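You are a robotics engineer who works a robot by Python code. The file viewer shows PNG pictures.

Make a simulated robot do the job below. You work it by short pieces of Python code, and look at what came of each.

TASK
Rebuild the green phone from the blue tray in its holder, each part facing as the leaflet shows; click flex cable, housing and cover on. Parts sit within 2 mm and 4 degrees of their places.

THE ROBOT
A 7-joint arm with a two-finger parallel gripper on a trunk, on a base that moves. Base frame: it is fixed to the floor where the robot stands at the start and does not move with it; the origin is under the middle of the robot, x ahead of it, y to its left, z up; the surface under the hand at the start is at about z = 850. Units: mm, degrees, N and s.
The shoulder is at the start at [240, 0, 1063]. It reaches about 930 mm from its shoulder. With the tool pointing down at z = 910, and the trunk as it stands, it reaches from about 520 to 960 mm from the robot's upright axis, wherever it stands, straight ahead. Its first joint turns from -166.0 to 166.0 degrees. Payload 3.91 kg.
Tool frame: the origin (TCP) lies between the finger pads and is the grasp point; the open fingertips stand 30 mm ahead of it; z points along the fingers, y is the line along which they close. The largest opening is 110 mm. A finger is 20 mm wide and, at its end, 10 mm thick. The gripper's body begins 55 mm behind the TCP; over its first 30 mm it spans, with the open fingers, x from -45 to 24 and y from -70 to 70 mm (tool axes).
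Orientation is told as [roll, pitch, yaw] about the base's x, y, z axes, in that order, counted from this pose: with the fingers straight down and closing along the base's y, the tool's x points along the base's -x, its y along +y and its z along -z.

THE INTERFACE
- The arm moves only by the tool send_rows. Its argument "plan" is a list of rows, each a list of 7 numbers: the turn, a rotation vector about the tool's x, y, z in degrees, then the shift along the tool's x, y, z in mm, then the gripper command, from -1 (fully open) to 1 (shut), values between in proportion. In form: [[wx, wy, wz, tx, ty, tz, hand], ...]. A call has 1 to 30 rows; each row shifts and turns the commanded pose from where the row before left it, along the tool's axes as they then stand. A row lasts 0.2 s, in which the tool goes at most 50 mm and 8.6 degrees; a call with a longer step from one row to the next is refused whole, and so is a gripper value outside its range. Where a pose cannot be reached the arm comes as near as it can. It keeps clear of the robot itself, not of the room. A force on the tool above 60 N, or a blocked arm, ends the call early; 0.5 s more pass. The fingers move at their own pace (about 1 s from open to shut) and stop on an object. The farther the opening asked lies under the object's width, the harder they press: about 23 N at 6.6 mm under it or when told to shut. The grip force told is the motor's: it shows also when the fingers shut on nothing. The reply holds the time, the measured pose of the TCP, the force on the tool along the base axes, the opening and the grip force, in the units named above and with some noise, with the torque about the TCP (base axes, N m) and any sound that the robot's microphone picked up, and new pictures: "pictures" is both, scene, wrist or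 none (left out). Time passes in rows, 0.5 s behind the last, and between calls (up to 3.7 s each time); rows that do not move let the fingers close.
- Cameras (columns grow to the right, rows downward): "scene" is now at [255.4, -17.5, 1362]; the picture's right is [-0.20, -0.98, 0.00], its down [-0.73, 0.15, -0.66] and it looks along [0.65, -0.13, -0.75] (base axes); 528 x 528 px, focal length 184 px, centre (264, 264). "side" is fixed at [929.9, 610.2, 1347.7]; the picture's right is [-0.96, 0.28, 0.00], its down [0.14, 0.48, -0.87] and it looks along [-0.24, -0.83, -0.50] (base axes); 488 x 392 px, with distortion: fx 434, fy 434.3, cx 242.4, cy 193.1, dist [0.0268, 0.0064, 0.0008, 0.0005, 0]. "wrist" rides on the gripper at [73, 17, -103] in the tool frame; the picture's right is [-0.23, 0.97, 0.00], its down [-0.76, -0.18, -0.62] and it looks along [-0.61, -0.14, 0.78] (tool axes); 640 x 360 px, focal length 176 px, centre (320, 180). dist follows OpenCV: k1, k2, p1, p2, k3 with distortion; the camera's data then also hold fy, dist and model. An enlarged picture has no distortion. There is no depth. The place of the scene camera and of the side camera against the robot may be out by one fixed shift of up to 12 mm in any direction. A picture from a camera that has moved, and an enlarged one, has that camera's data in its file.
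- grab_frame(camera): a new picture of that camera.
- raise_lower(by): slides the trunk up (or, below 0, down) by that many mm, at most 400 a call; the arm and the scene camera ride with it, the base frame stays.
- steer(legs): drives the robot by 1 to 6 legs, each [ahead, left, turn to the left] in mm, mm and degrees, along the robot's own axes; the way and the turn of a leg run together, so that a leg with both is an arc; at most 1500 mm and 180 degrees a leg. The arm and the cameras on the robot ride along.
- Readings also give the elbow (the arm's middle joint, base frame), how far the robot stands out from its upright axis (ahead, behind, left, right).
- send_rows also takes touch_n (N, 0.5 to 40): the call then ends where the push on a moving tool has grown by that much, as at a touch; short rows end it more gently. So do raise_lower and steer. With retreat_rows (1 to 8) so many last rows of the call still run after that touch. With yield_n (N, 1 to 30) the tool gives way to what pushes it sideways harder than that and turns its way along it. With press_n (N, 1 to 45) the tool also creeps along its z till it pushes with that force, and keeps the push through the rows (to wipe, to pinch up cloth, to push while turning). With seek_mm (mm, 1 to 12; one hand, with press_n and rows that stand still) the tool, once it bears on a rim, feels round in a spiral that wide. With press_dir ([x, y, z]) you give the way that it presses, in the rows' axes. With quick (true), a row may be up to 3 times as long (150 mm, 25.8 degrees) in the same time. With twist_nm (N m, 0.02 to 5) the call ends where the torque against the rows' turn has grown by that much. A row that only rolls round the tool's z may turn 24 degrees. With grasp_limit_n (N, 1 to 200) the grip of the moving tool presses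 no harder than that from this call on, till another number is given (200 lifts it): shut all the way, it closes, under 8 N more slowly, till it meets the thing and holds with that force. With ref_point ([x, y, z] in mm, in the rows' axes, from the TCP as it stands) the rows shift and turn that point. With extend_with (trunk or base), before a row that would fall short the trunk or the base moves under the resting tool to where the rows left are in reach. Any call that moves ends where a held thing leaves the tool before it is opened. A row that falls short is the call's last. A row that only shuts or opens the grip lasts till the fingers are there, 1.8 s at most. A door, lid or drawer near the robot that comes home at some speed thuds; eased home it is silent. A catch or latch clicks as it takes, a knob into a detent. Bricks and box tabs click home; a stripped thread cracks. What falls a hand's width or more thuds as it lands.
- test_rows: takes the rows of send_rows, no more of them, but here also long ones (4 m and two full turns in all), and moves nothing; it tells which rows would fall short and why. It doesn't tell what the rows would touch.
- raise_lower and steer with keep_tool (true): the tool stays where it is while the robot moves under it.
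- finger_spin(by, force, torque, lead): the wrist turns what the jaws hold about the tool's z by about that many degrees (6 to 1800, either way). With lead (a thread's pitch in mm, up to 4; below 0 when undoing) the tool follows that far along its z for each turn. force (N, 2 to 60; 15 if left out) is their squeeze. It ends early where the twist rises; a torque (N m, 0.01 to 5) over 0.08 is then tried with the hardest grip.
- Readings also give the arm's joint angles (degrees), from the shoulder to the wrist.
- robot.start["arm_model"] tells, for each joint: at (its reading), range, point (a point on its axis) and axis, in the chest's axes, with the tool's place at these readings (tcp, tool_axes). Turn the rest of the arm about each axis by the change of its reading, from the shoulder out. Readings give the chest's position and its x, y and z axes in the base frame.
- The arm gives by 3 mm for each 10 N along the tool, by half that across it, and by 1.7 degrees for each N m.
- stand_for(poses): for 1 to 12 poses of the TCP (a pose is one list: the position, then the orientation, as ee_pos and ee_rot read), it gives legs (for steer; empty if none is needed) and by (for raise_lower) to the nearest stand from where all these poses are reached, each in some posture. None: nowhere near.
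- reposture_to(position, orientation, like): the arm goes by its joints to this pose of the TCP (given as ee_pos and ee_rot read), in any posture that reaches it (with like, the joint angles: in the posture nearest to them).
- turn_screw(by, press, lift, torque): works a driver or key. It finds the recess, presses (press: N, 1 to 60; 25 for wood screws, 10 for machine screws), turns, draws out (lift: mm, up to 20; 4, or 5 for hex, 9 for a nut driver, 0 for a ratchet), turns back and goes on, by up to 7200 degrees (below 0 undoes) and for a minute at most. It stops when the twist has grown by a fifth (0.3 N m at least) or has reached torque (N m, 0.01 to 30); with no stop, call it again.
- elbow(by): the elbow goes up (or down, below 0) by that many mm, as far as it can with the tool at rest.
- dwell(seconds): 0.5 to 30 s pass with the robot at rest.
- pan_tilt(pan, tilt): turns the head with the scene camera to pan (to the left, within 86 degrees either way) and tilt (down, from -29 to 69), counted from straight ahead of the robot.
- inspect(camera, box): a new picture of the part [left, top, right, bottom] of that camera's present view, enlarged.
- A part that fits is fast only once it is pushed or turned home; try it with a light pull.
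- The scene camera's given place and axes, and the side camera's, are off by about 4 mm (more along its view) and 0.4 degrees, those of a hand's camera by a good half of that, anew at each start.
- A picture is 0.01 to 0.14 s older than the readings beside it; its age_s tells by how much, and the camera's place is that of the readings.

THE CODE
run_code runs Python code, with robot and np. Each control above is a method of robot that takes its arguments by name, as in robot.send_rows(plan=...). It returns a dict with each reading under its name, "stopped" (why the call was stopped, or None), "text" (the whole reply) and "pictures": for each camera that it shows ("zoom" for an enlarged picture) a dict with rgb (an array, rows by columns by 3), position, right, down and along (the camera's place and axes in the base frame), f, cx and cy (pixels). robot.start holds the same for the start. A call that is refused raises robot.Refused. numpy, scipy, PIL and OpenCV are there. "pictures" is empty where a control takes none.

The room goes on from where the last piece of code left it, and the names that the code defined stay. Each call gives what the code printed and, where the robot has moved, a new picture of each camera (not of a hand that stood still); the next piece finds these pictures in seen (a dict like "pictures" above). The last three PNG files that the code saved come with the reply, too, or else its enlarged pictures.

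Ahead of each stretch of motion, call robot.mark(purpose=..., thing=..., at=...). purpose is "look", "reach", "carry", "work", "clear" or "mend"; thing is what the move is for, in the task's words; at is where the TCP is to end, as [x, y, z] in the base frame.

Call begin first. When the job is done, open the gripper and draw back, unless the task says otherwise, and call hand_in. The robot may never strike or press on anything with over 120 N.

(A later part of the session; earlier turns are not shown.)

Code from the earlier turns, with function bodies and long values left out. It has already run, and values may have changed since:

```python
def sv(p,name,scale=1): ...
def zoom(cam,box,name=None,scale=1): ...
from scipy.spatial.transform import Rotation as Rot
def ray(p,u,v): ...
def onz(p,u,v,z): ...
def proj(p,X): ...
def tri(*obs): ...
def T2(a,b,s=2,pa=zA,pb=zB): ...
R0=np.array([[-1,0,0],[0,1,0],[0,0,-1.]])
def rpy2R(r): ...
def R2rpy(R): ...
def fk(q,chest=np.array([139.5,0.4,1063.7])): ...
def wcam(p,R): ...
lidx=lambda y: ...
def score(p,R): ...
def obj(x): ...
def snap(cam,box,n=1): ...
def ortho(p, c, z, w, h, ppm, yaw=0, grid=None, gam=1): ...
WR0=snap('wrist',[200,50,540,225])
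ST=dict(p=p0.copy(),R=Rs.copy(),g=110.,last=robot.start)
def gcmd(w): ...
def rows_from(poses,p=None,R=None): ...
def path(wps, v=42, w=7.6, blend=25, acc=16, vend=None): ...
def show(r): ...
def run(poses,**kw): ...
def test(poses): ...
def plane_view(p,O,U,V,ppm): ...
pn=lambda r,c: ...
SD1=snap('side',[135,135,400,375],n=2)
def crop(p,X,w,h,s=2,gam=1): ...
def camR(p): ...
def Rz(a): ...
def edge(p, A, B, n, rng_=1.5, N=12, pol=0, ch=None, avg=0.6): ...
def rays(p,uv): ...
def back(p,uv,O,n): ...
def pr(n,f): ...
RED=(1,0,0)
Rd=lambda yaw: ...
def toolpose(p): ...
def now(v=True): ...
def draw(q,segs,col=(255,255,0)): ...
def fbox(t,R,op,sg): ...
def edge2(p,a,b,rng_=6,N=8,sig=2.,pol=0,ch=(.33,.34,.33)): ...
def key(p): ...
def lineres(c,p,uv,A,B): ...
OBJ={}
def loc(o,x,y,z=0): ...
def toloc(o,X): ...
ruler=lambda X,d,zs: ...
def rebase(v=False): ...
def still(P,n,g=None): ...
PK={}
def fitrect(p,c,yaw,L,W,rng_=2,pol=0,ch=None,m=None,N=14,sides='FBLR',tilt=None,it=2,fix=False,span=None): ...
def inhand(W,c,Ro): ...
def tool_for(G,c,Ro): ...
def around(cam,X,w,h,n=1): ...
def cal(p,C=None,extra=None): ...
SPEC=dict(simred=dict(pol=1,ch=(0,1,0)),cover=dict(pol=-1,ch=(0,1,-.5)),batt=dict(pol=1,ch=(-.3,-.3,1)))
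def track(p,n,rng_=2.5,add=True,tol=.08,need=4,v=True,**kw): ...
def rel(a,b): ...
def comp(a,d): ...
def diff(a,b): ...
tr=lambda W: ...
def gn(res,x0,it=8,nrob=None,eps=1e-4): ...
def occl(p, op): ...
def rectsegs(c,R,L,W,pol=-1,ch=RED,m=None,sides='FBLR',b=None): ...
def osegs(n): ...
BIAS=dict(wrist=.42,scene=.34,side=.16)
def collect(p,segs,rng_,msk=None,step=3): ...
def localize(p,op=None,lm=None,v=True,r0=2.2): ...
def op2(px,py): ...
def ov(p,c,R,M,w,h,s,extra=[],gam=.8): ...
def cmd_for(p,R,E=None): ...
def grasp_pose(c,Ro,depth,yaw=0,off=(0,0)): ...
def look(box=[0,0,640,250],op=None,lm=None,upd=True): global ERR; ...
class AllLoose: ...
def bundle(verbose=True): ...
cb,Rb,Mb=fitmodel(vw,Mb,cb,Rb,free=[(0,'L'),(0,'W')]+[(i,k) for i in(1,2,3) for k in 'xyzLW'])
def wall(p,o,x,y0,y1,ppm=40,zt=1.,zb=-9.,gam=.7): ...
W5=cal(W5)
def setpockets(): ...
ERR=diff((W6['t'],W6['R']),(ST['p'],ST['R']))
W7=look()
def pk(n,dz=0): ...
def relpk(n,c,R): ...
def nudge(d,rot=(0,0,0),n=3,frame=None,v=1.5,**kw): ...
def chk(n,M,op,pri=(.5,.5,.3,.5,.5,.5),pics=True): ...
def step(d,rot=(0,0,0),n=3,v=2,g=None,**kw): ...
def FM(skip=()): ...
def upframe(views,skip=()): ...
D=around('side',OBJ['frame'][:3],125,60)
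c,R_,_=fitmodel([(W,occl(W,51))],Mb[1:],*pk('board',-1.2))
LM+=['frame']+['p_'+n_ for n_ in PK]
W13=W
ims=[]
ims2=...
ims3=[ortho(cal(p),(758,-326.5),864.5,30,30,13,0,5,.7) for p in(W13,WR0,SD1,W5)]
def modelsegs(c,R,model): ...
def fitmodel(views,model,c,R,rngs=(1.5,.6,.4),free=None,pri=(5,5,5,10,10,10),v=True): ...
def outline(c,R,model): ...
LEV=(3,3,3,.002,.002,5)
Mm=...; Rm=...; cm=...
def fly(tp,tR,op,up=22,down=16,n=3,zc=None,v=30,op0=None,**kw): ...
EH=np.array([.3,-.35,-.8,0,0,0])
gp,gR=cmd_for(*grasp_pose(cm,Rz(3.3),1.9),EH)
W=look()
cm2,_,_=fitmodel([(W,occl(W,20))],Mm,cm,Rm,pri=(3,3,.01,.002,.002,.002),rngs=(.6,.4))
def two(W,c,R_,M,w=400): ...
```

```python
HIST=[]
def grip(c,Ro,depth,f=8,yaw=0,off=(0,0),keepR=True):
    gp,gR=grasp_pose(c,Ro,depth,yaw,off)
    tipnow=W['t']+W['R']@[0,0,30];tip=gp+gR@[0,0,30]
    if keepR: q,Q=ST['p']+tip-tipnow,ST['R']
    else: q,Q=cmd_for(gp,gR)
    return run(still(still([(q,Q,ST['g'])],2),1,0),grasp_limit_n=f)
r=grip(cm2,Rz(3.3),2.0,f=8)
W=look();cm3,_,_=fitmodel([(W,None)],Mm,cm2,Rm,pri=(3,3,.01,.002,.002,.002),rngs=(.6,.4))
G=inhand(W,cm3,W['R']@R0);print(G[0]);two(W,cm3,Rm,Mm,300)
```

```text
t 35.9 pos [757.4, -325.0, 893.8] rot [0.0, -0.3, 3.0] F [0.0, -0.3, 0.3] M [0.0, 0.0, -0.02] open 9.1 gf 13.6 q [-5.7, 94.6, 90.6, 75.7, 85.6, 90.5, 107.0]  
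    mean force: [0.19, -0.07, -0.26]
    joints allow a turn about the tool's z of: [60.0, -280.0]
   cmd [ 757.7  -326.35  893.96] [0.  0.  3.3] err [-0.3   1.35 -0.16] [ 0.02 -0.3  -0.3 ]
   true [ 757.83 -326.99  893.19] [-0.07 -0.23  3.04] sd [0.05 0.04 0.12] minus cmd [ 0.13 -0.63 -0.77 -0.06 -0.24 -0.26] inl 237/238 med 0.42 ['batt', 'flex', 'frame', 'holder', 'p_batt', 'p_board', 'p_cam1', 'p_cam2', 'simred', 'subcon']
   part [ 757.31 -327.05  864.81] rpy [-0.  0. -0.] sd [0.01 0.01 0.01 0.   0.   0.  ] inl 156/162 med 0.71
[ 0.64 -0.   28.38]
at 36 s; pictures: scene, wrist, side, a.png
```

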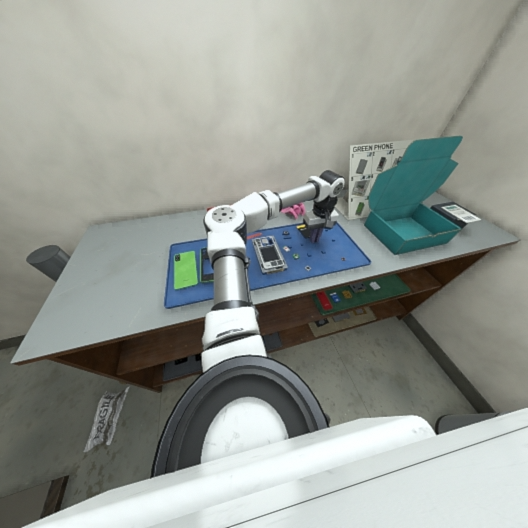

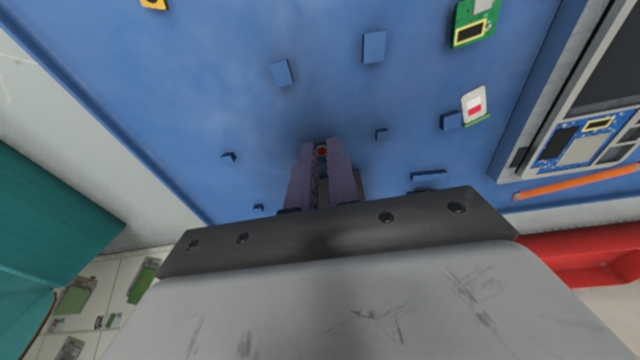

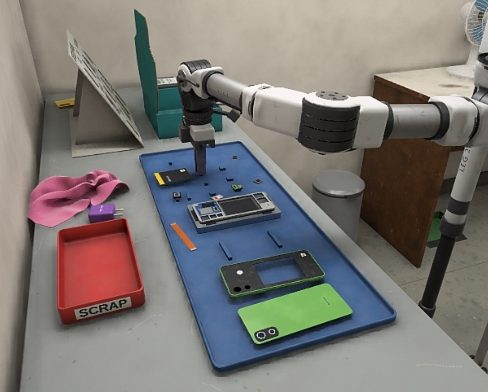

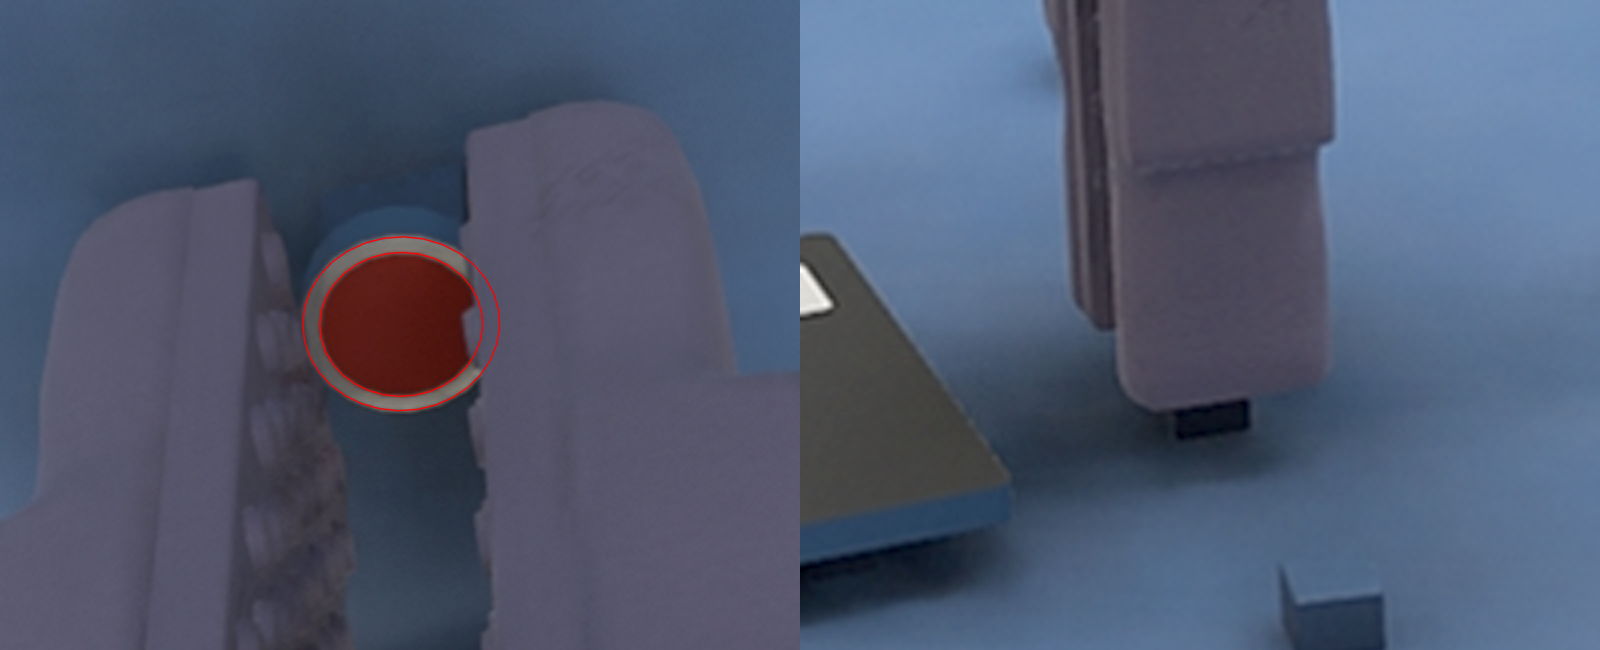

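```python
UV=Rz(-12)
def fly2(tp,tR,op,up=22,down=16,n=3,zc=None,v=30,op0=None,s=2.6,**kw):
    p=ST['p'];tp=np.array(tp);zc=max(p[2]+up,tp[2]+down) if zc is None else zc
    sg=np.sign((p-tp)@UV);off=UV@[sg[0]*s,sg[1]*s,0]
    a=p.copy();a[2]=max(zc,p[2]+8);pre=tp+off+[0,0,s*1.2];b=tp+off*3.5;b[2]=zc
    P_=path([(a,None,op0),(b,tR,op),(pre,None,op)],v=v,acc=10,blend=18)
    return run(still(P_+[(tp,tR,P_[-1][2])],n),**kw)
def chk(n,M,op,pri=(1,1,.01,.002,.002,.5),w=300,mask=True):
    global W
    W=look();c,R_,_=fitmodel([(W,occl(W,op) if mask else None)],M,W['t']+W['R']@G[0],W['R']@G[1],pri=pri,rngs=(.6,.4));print('   in hand',inhand(W,c,R_)[0]);d,e=relpk(n,c,R_)
    two(W,c,R_,M,w);HIST.append((ST['p'].copy(),ERR.copy()));return d,e
EH=np.array([.15,-.3,-.6,0,0,0])
tp,tR=cmd_for(*tool_for(G,*pk('motor',3.6+1.0)),EH)
robot.mark(purpose='carry',thing='vibration motor',at=(tp-[0,0,2.5]).tolist())
r=fly2(tp,ST['R'],None)
d,e=chk('motor',Mm,9,pri=(1,1,.01,.002,.002,.002),mask=False)
```

```text
t 39.2 pos [764.2, -102.6, 906.8] rot [0.0, -0.3, 3.0] F [-0.7, -0.2, -0.3] M [0.0, 0.02, -0.04] open 9.1 gf 13.7 q [-37.0, 95.8, 88.0, 95.8, 84.3, 91.3, 118.0]  
    mean force: [0.09, 0.12, -0.02]
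    joints allow a turn about the tool's z of: [50.0, -300.0]
   cmd [ 763.77 -104.53  908.75] [0.  0.  3.3] err [ 0.43  1.93 -1.95] [ 0.02 -0.3  -0.3 ]
   true [ 764.16 -103.77  907.99] [-0.05 -0.24  3.01] sd [0.02 0.01 0.02] minus cmd [ 0.39  0.75 -0.76 -0.04 -0.24 -0.29] inl 327/327 med 0.21 ['batt', 'blabel', 'cover', 'flex', 'frame', 'holder', 'p_batt', 'p_board', 'p_cam2', 'p_motor', 'p_spk', 'p_sub', 'simred', 'spkring', 'subcon']
   part [ 763.65 -103.82  879.61] rpy [-0.05 -0.24  3.01] sd [0.01 0.01 0.01 0.   0.   0.  ] inl 134/148 med 0.75
   in hand [ 0.63  0.01 28.38]
   vs pocket [0.43 1.02 4.44] [-0.05 -0.24 -0.36]
at 39 s; pictures: scene, wrist, side, a.png
```

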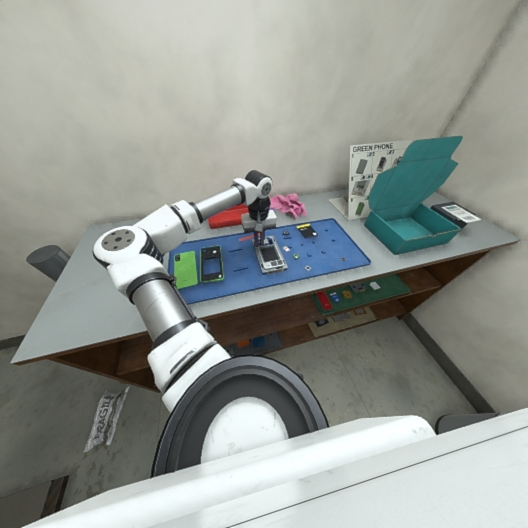

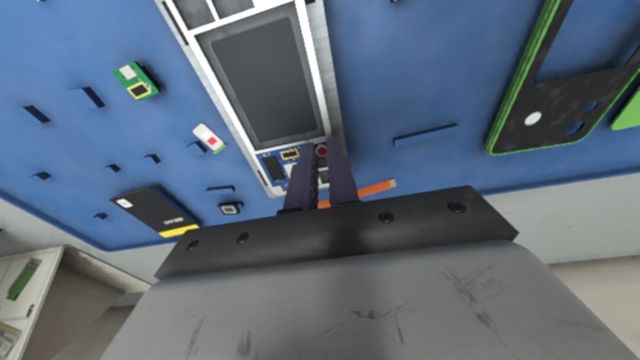

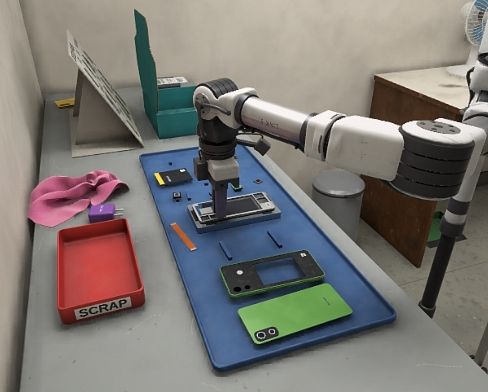

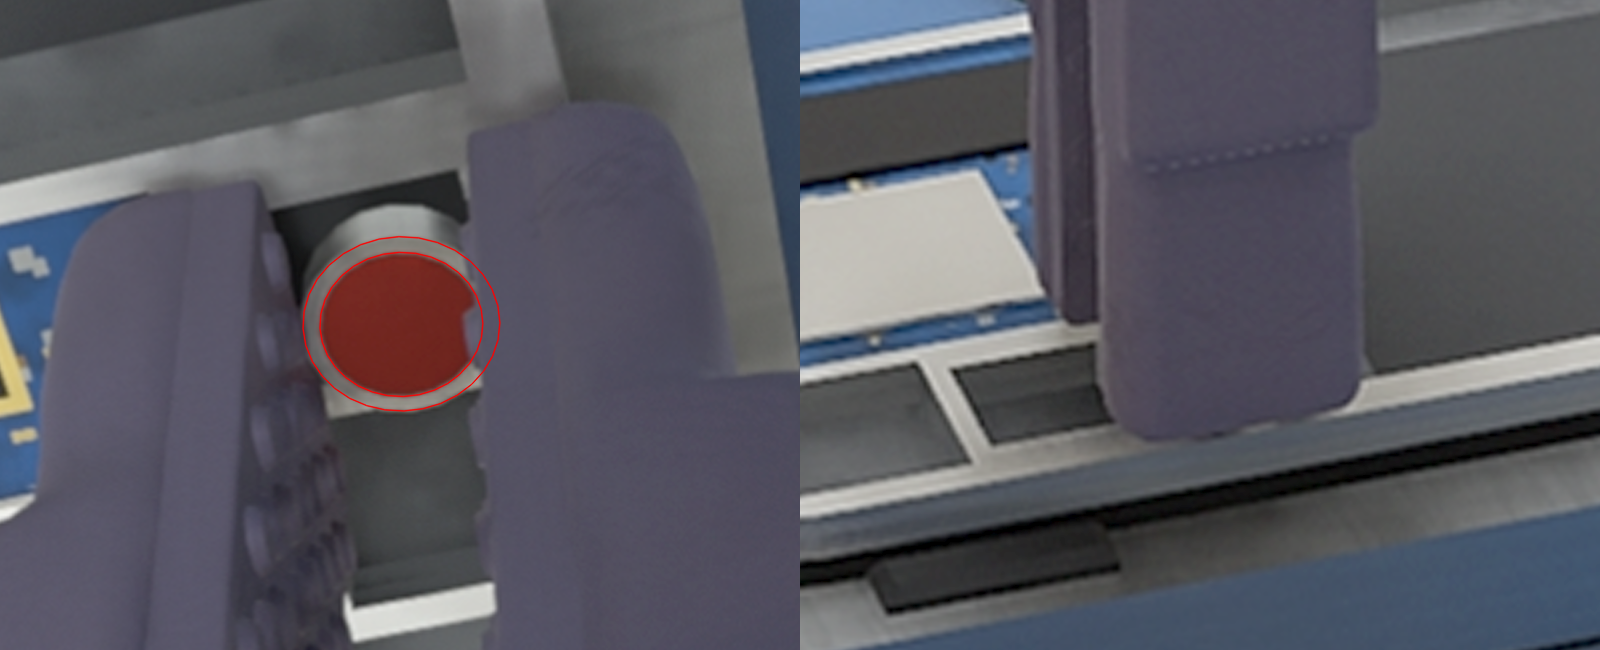

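```python
def one(d,rot=(0,0,0),n=2,g=None,**kw):
    R=Rot.from_rotvec(np.array(rot,float),degrees=True).as_matrix()@ST['R']
    return run(still([(ST['p']+np.array(d,float),R,ST['g'] if g is None else g)],n),**kw)
t_=W['t'].copy();one(UV@[0,-.35,0])
d,e=chk('motor',Mm,9,pri=(1,1,.01,.002,.002,.002),mask=False);print('moved uv',(W['t']-t_)@UV, ST['last']['chest position'])
```

```text
t 39.9 pos [764.2, -102.7, 906.8] rot [0.0, -0.3, 3.0] F [0.3, 0.2, 0.1] M [0.02, 0.0, 0.01] open 9.1 gf 13.5 q [-37.0, 95.8, 88.0, 95.8, 84.3, 91.3, 118.0]  
    mean force: [-0.13, 0.07, -0.19]
    joints allow a turn about the tool's z of: [50.0, -300.0]
   cmd [ 763.7  -104.87  908.75] [0.  0.  3.3] err [ 0.5   2.17 -1.95] [ 0.02 -0.3  -0.3 ]
   true [ 764.17 -103.84  908.03] [-0.05 -0.24  3.01] sd [0.02 0.01 0.02] minus cmd [ 0.47  1.03 -0.72 -0.04 -0.24 -0.29] inl 324/324 med 0.22 ['batt', 'blabel', 'cover', 'flex', 'frame', 'holder', 'p_batt', 'p_board', 'p_cam2', 'p_motor', 'p_spk', 'p_sub', 'simred', 'spkring', 'subcon']
   part [ 763.65 -103.88  879.65] rpy [-0.05 -0.24  3.01] sd [0.01 0.01 0.01 0.   0.   0.  ] inl 134/147 med 0.75
   in hand [ 0.63  0.01 28.38]
   vs pocket [0.43 0.96 4.48] [-0.05 -0.24 -0.36]
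moved uv [ 0.02 -0.06  0.04] [140.8, -0.5, 1063.2]
at 40 s; pictures: scene, wrist, side, a.png
```

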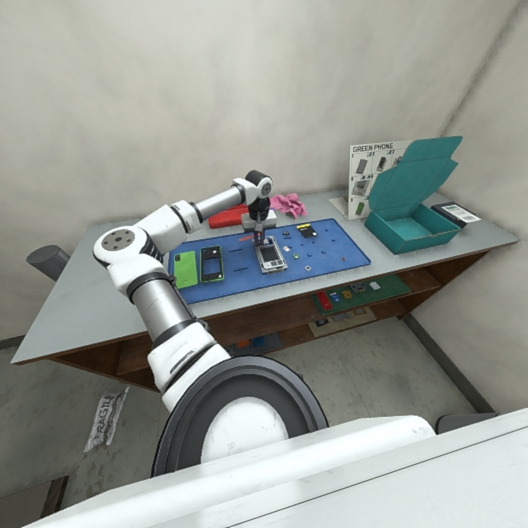

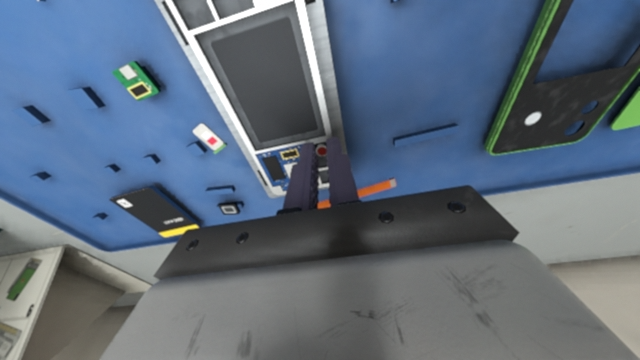

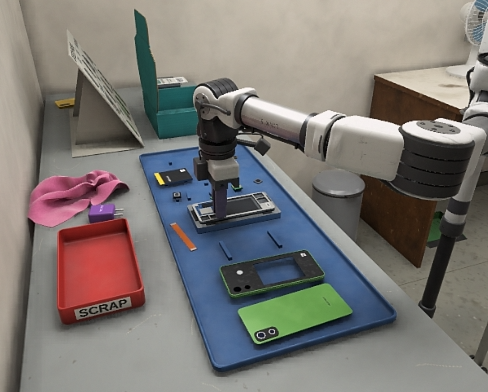

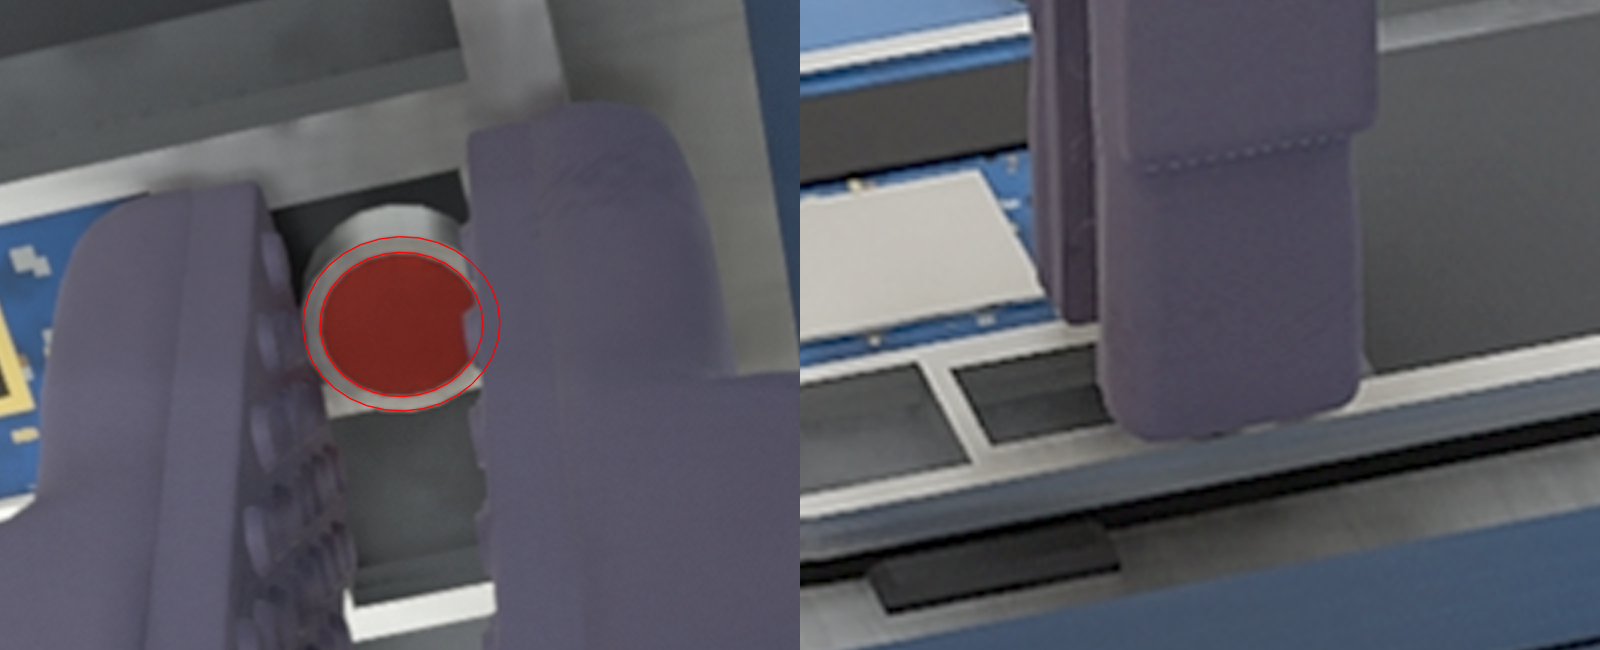

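```python
t_=W['t'].copy();one(UV@[0,-.65,0])
d,e=chk('motor',Mm,9,pri=(1,1,.01,.002,.002,.002),mask=False);print('moved uv',(W['t']-t_)@UV, ST['last']['chest position'])
if max(abs(d[:2]))<.3:
    t_=W['t'].copy();one([0,0,-(d[2]-1.62-.35)])
    d,e=chk('motor',Mm,9,pri=(1,1,.01,.002,.002,.002),mask=False);print('moved uv',(W['t']-t_)@UV)
```

```text
t 40.6 pos [764.6, -103.5, 907.2] rot [0.0, -0.3, 3.0] F [0.1, -0.4, -0.7] M [0.01, -0.02, -0.02] open 9.1 gf 13.7 q [-36.9, 95.8, 88.0, 95.8, 84.3, 91.3, 117.9]  
    mean force: [0.11, 0.07, 0.18]
    joints allow a turn about the tool's z of: [50.0, -300.0]
   cmd [ 763.56 -105.51  908.75] [0.  0.  3.3] err [ 1.04  2.01 -1.55] [ 0.02 -0.3  -0.3 ]
   true [ 763.96 -104.81  908.04] [-0.05 -0.24  3.  ] sd [0.02 0.01 0.02] minus cmd [ 0.4   0.69 -0.71 -0.04 -0.24 -0.3 ] inl 325/326 med 0.22 ['batt', 'blabel', 'cover', 'flex', 'frame', 'holder', 'p_batt', 'p_board', 'p_cam1', 'p_cam2', 'p_motor', 'p_spk', 'p_sub', 'simred', 'spkring', 'subcon']
   part [ 763.46 -104.86  879.65] rpy [-0.05 -0.24  3.  ] sd [0.01 0.01 0.01 0.   0.   0.  ] inl 121/147 med 0.83
   in hand [ 0.62 -0.   28.38]
   vs pocket [ 0.18 -0.01  4.48] [-0.05 -0.24 -0.36]
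moved uv [ 0.   -0.99  0.01] [140.8, -0.5, 1063.2]
t 41.3 pos [763.2, -103.1, 906.3] rot [0.0, -0.3, 3.0] F [-0.5, 0.3, -0.9] M [-0.01, -0.04, -0.02] open 9.1 gf 13.2 q [-36.9, 95.6, 88.1, 95.8, 84.4, 91.2, 117.9]  
    mean force: [0.16, -0.33, -0.04]
    joints allow a turn about the tool's z of: [50.0, -300.0]
   cmd [ 763.56 -105.51  906.24] [0.  0.  3.3] err [-0.36  2.41  0.06] [ 0.02 -0.3  -0.3 ]
   true [ 763.95 -104.81  906.03] [-0.05 -0.24  3.  ] sd [0.02 0.01 0.02] minus cmd [ 0.39  0.7  -0.2  -0.03 -0.24 -0.3 ] inl 312/314 med 0.24 ['batt', 'blabel', 'cover', 'flex', 'frame', 'holder', 'p_batt', 'p_board', 'p_cam1', 'p_motor', 'p_spk', 'p_sub', 'simred', 'spkring', 'subcon']
   part [ 763.42 -104.86  877.65] rpy [-0.05 -0.24  3.  ] sd [0.01 0.01 0.01 0.   0.   0.  ] inl 120/135 med 0.93
   in hand [ 0.64 -0.   28.38]
   vs pocket [0.14 0.   2.48] [-0.05 -0.24 -0.36]
moved uv [-0.01  0.   -2.01]
at 41 s; pictures: scene, wrist, side, a.png
```

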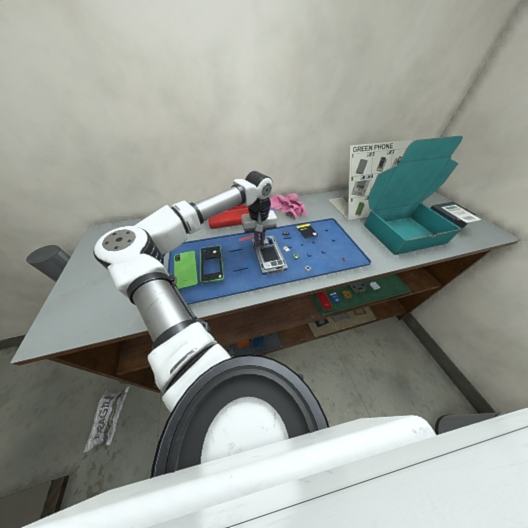

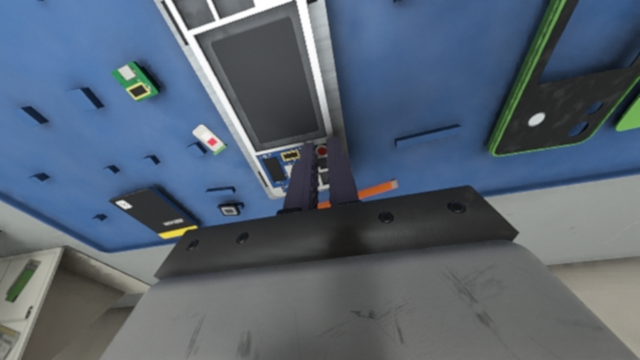

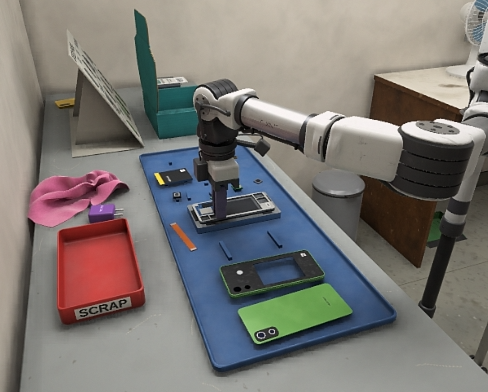

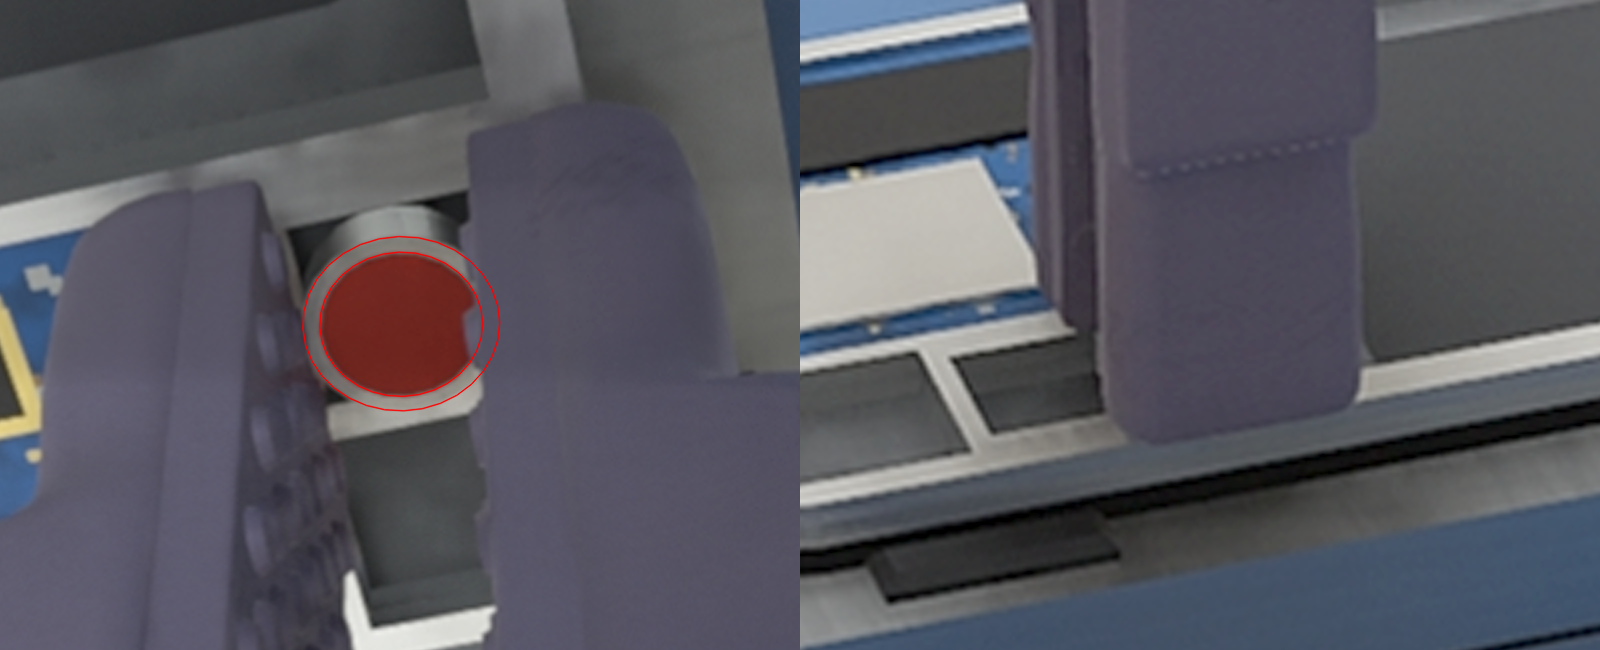

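```python
robot.mark(purpose='clear',thing='vibration motor',at=(ST['p']+[0,0,20]).tolist())
t_=W['t'].copy();r=run(still([],1,20))
W=look();print('moved uv',(W['t']-t_)@UV)
c,R_,_=fitmodel([(W,None)],Mm[:1],*pk('motor',-.4),pri=(1,1,.01,.002,.002,.002),rngs=(.6,.4));relpk('motor',c,R_);two(W,c,R_,Mm,300)
track(W7,'cam2',1);track(W7,'cam1',1);track(W7,'holder',1.5,need=3,span=dict(L=(-80,-10),R=(-80,-10)),sides='BLR',N=24);track(SD1,'cam2',1.5,tol=.2,need=3)
bundle();setpockets()
```

```text
t 42.1 pos [763.2, -103.1, 906.2] rot [-0.1, -0.1, 3.6] F [-0.1, 0.3, -0.2] M [0.01, -0.02, -0.01] open 20.3 gf 0.1 q [-36.9, 95.6, 88.1, 95.8, 84.4, 91.1, 117.4]  
    mean force: [-0.01, 0.21, -0.04]
    joints allow a turn about the tool's z of: [50.0, -300.0]
   cmd [ 763.56 -105.51  906.24] [0.  0.  3.3] err [-0.36  2.41 -0.04] [-0.09 -0.11  0.3 ]
   true [ 763.96 -104.79  906.02] [-0.05 -0.23  3.5 ] sd [0.02 0.01 0.02] minus cmd [ 0.4   0.71 -0.21 -0.04 -0.23  0.2 ] inl 377/377 med 0.22 ['batt', 'blabel', 'cover', 'flex', 'frame', 'holder', 'p_batt', 'p_board', 'p_cam1', 'p_cam2', 'p_motor', 'p_spk', 'p_sub', 'simred', 'spkring', 'subcon']
moved uv [ 0.01  0.02 -0.01]
   part [ 763.13 -104.85  874.77] rpy [0.   0.   3.36] sd [0.01 0.02 0.01 0.   0.   0.  ] inl 94/96 med 0.80
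   vs pocket [-0.15  0.03 -0.4 ] [ 0.  0. -0.]
   wrist cam2 [ 0. -0.] dyaw 0.03 12.37 12.36
   wrist cam1 [0.02 0.01] dyaw -0.01 16.44 16.44
   side cam2 [0.77 0.39] dyaw 0.09 12.44 13.41
wrist [-1.61 -2.25  1.77 -0.02  0.09  0.01] +- [0.36 0.21 0.3  0.05 0.05 0.09]
scene [-3.61  1.5  -1.31 -0.11  0.36  0.08]
side [-2.03  7.63 -3.87 -0.2   0.11 -0.  ]
pad [0.83 0.02] bias [0.39 0.32 0.15] views
 [[-0.03 -0.29 -0.13 -0.01  0.01 -0.02]
 [ 0.32  0.17 -0.73 -0.06 -0.09 -0.04]
 [-0.01  0.03 -0.13  0.09 -0.   -0.03]
 [-0.11 -0.94  1.51 -0.21 -0.02 -0.13]
 [-0.29  0.59 -0.72  0.03  0.04  0.12]
 [ 0.45  0.06  0.87 -0.06 -0.01 -0.03]
 [-0.1  -0.38  0.14 -0.03  0.   -0.03]]
holder   [ 727.35 -131.62  868.23    3.24  178.22   92.07]
frame0   [726.11 -15.34 868.22   5.26 161.27  72.15]
batt     [ 826.01 -322.65  865.14    7.21   79.59   62.09]
cover    [713.44 171.93 862.43   6.24 162.66  73.08]
flex     [843.34 -80.9  856.   -75.83 103.19  12.11]
cam1     [ 632.67 -255.59  857.5    31.25   16.29   16.31]
blabel   [ 799.37 -345.21  865.26    7.27   11.09   11.07]
subcon   [ 697.29 -231.69  864.09    8.22    7.57   15.03]
simred   [ 747.77 -206.8   855.73   22.99    6.11    8.95]
spkring  [ 831.4  -230.07  865.2    -6.12   12.01   14.92]
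hlabel   [649.04  52.93 867.42   1.26   8.06   8.07]
frame    [ 727.58 -131.84  875.16    3.19  161.27   72.15]
cam2     [ 649.71 -402.37  857.61  -16.52   12.27   12.26]
rms [0.3 0.2 0.2 0.2 0.1 0.1 0.5 0.3 0.3 0.2 0.2 0.1 0.4 0.2 0.1 0.1 0.2 0.4 0.1 0.1 0.1 0.1 0.1 0.1 0.1 0.2 0.2 0.2 0.1 0.2 0.1 0.1 0.3 0.1 0.1 0.1 0.1
 0.1 0.3 0.  0.4 0.1 0.1 0.1 0.2 0.3 0.3 0.1 0.1 0.1 0.2 0.1 0.2 0.1 0.2 0.1 0.  0.1 0.1 0.5 0.1 0.2 0.1 0.  0.  0.1 0.2 0.2]
at 42 s; pictures: scene, wrist, side, a.png
```

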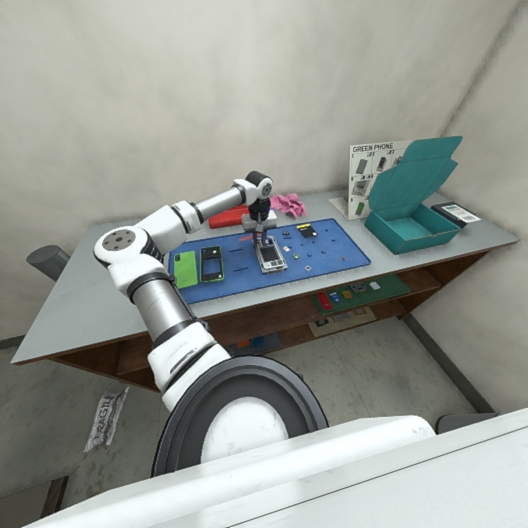

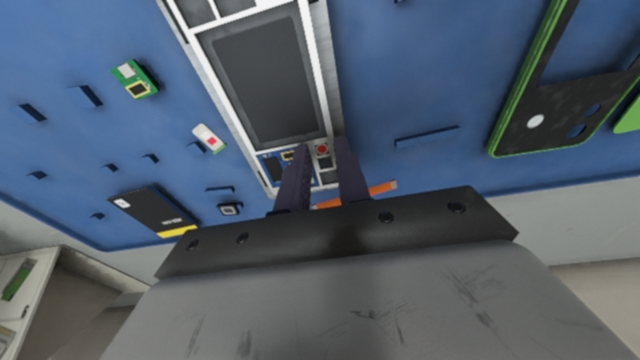

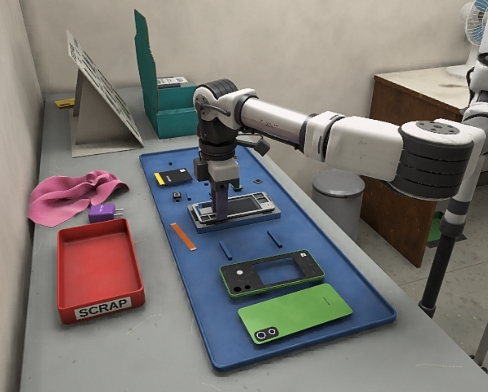

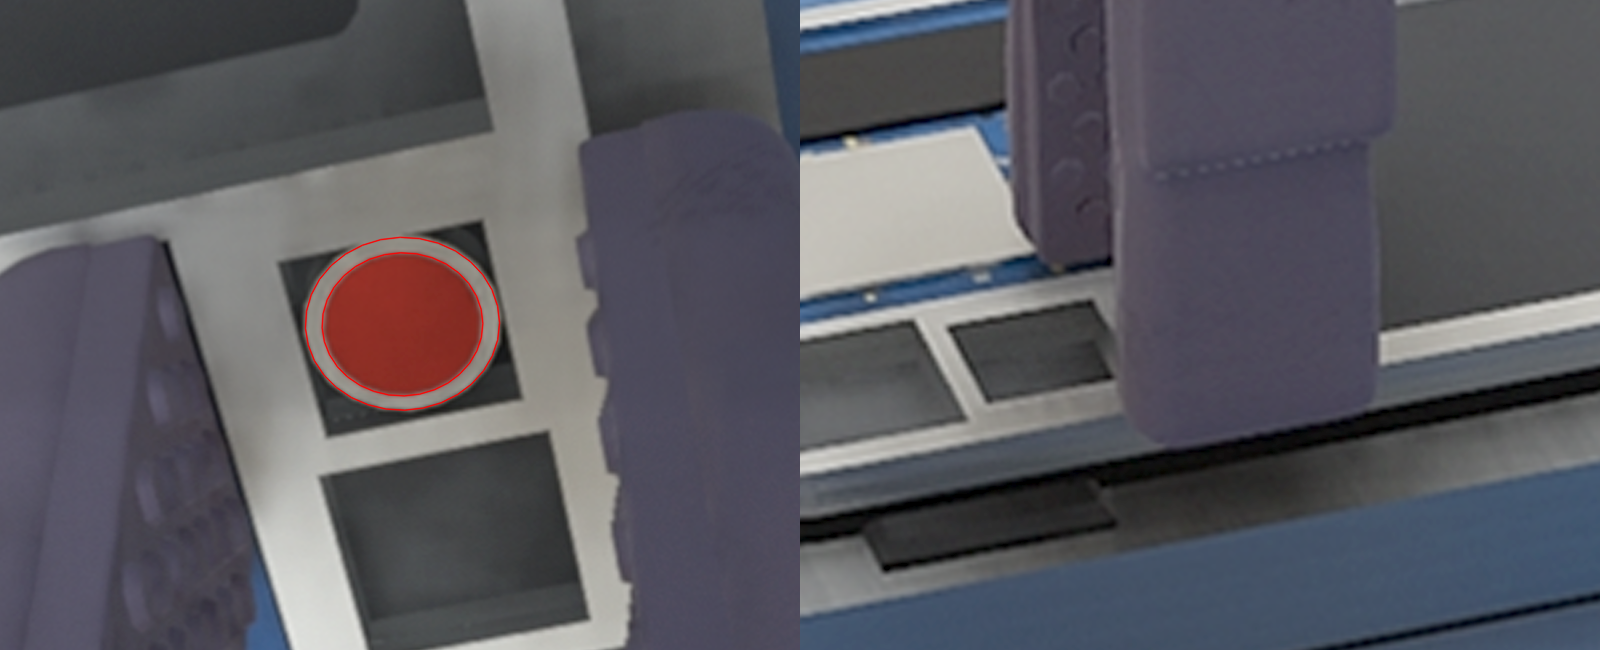

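```python
STATIC=lambda:[n for n in LM if n!='frame' and not n.startswith('p_')]
W=localize(W,lm=STATIC());upframe([(W,occl(W,20)),(around('side',OBJ['frame'][:3],125,60),None)],skip=('board','motor'))
LM.remove('p_motor');LM.remove('p_board')
def box(n): o=OBJ[n];return [dict(x=0,y=0,z=0,L=o[4],W=o[5])]
M2=box('cam2');o=OBJ['cam2']
gp,gR=cmd_for(*grasp_pose(o[:3],Rz(o[3]),1.9),EH)
robot.mark(purpose='reach',thing='gold camera',at=gp.tolist())
r=fly(gp+[0,0,4],gR,22)
W=look();c,R_,_=fitmodel([(W,occl(W,22))],M2,o[:3],Rz(o[3]),pri=(3,3,.01,.002,.002,3),rngs=(.8,.4));print(o)
c_,_,_=fitmodel([(W,occl(W,22))],M2,o[:3],Rz(o[3]),pri=LEV,rngs=(.8,.4))
def sidefing(W,op,w=200):
    q=crop(around('side',W['t']+W['R']@[0,0,25],80,60),W['t']+W['R']@[0,0,27],w,w*.8125,800/w,.7)
    return draw(q,fbox(W['t'],W['R'],op+1.6,-1))
sv(np.hstack([ov(W,c,R_,M2,400,325,2),sidefing(W,22)]),'a.png')
```

```text
true [ 763.91 -104.78  906.02] [-0.03 -0.26  3.5 ] sd [0.04 0.02 0.03] minus cmd [ 0.35  0.73 -0.22 -0.01 -0.26  0.2 ] inl 197/197 med 0.20 ['batt', 'blabel', 'cover', 'flex', 'holder', 'simred', 'spkring', 'subcon']
   frame moved [0.09 0.32 0.  ] 0.17 in holder [0.33 0.08 6.93] 0.11
t 46.2 pos [649.3, -400.6, 887.2] rot [0.0, 0.1, -16.5] F [-0.9, 0.0, -0.1] M [-0.01, -0.01, -0.03] open 20.3 gf 0.1 q [1.3, 94.8, 90.7, 86.1, 85.2, 89.7, 109.1]  
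    mean force: [-0.26, 0.08, 0.11]
    joints allow a turn about the tool's z of: [60.0, -280.0]
   cmd [ 649.56 -402.07  890.31] [  0.     0.   -16.52] err [-0.26  1.47 -3.11] [0.03 0.1  0.02]
   true [ 649.58 -402.35  888.11] [  0.13   0.04 -16.48] sd [0.08 0.07 0.13] minus cmd [ 0.02 -0.28 -2.2   0.14  0.    0.04] inl 84/84 med 0.25 ['cam1', 'cam2', 'simred', 'subcon']
   part [ 649.7  -402.37  857.61] rpy [ -0.   -0.  -16.6] sd [0.02 0.02 0.01 0.   0.   0.36] inl 24/24 med 0.42
[ 649.71 -402.37  857.61  -16.52   12.27   12.26]
   part [ 649.36 -402.19  858.32] rpy [ -0.    0.  -16.6] sd [0.16 0.09 0.33 0.   0.   0.33] inl 24/24 med 0.16
at 46 s; pictures: scene, wrist, side, a.png
```

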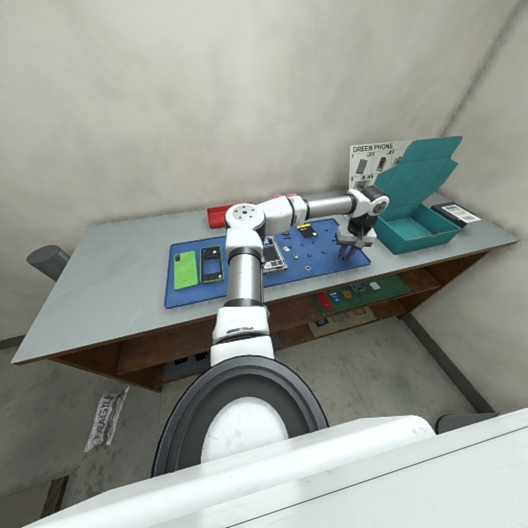

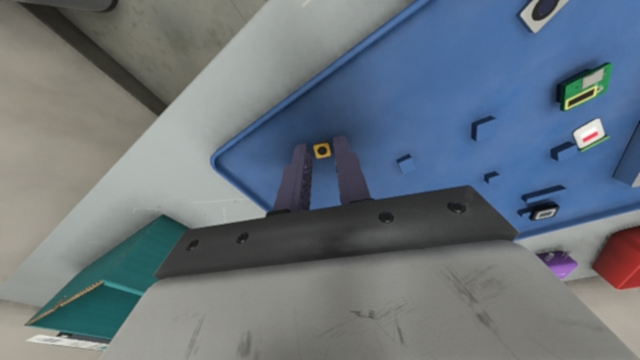

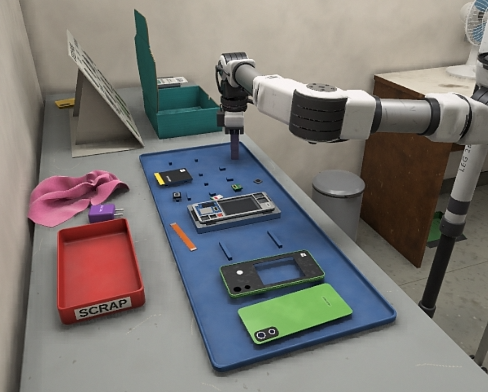

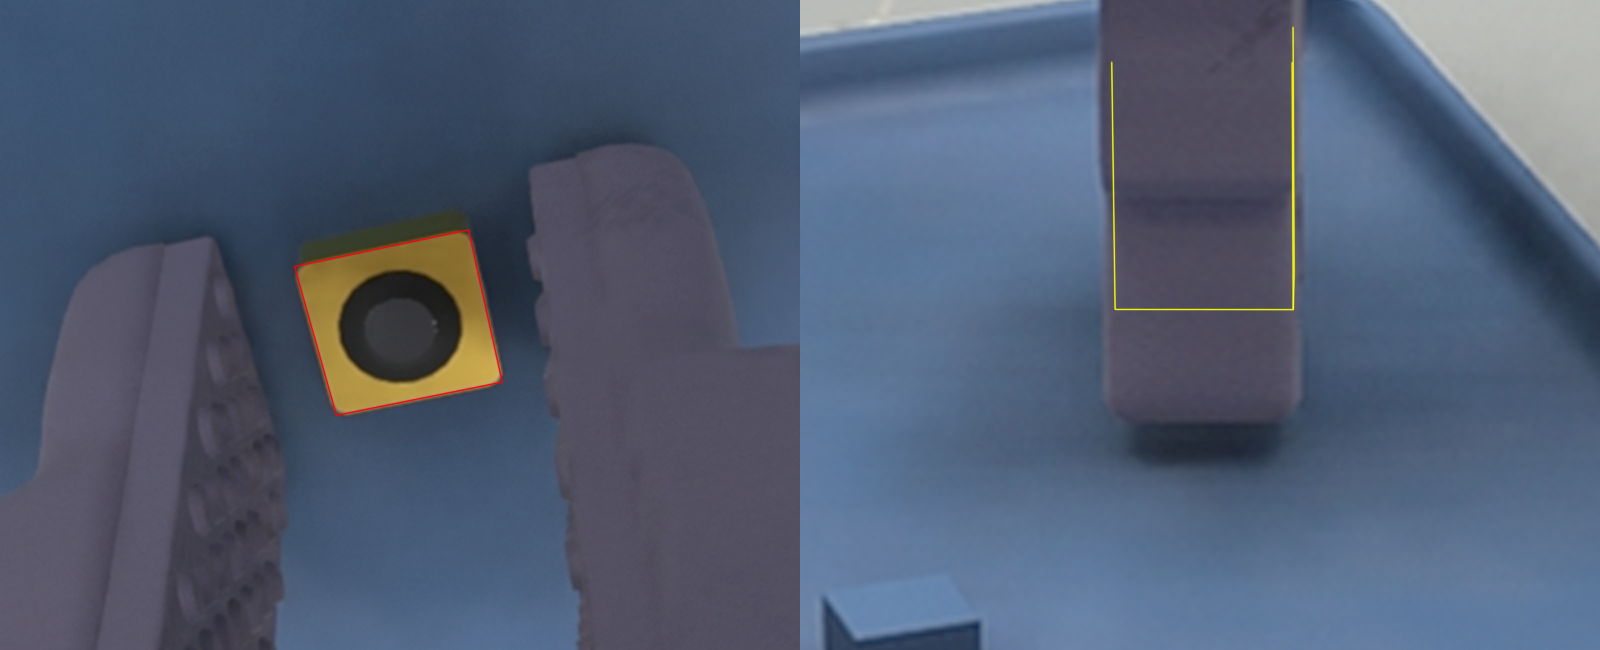

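```python
LM.remove('cam2')
r=run(still(still([(ST['p']+[0,0,-2.3],ST['R'],ST['g'])],2),1,0),grasp_limit_n=8)
W=look()
def held(M,c0,R0_,op,w=300):
    global G
    fitmodel([(W,None)],M,c0,R0_,pri=(3,3,3,3,3,3),rngs=(.8,.4))
    c,R_,_=fitmodel([(W,None)],M,c0,R0_,pri=(3,3,.01,.002,.002,3),rngs=(.8,.4))
    G=inhand(W,c,R_);print('G',G[0],Rot.from_matrix(R0@G[1]).as_euler('xyz',degrees=True));two(W,c,R_,M,w)
M2[0]['sides']='FBR'
held(M2,o[:3],Rz(o[3]),12)
```

```text
t 47.9 pos [648.8, -400.5, 885.9] rot [0.0, 0.1, -16.5] F [-0.2, 0.1, 0.7] M [-0.04, -0.03, 0.01] open 11.7 gf 8.6 q [1.3, 94.6, 90.8, 86.2, 85.3, 89.6, 109.1]  
    mean force: [0.2, -0.09, 0.04]
    joints allow a turn about the tool's z of: [60.0, -280.0]
   cmd [ 649.56 -402.07  888.01] [  0.     0.   -16.52] err [-0.76  1.57 -2.11] [0.03 0.1  0.02]
   true [ 647.87 -401.26  887.72] [  0.33  -0.09 -16.15] sd [0.39 0.23 0.43] minus cmd [-1.69  0.82 -0.29  0.29 -0.18  0.37] inl 19/19 med 0.50 ['cam1', 'simred', 'subcon']
   part [ 649.86 -401.85  857.53] rpy [  0.01  -0.01 -16.59] sd [2.88 0.96 2.97 3.   2.97 0.76] inl 6/6 med 0.10
   part [ 649.87 -401.84  857.61] rpy [  0.    -0.   -16.58] sd [2.88 0.86 0.01 0.   0.   0.63] inl 6/6 med 0.12
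G [-2.03 -0.18 30.11] [-0.33  0.08 -0.43]
at 48 s; pictures: scene, wrist, side, a.png
```

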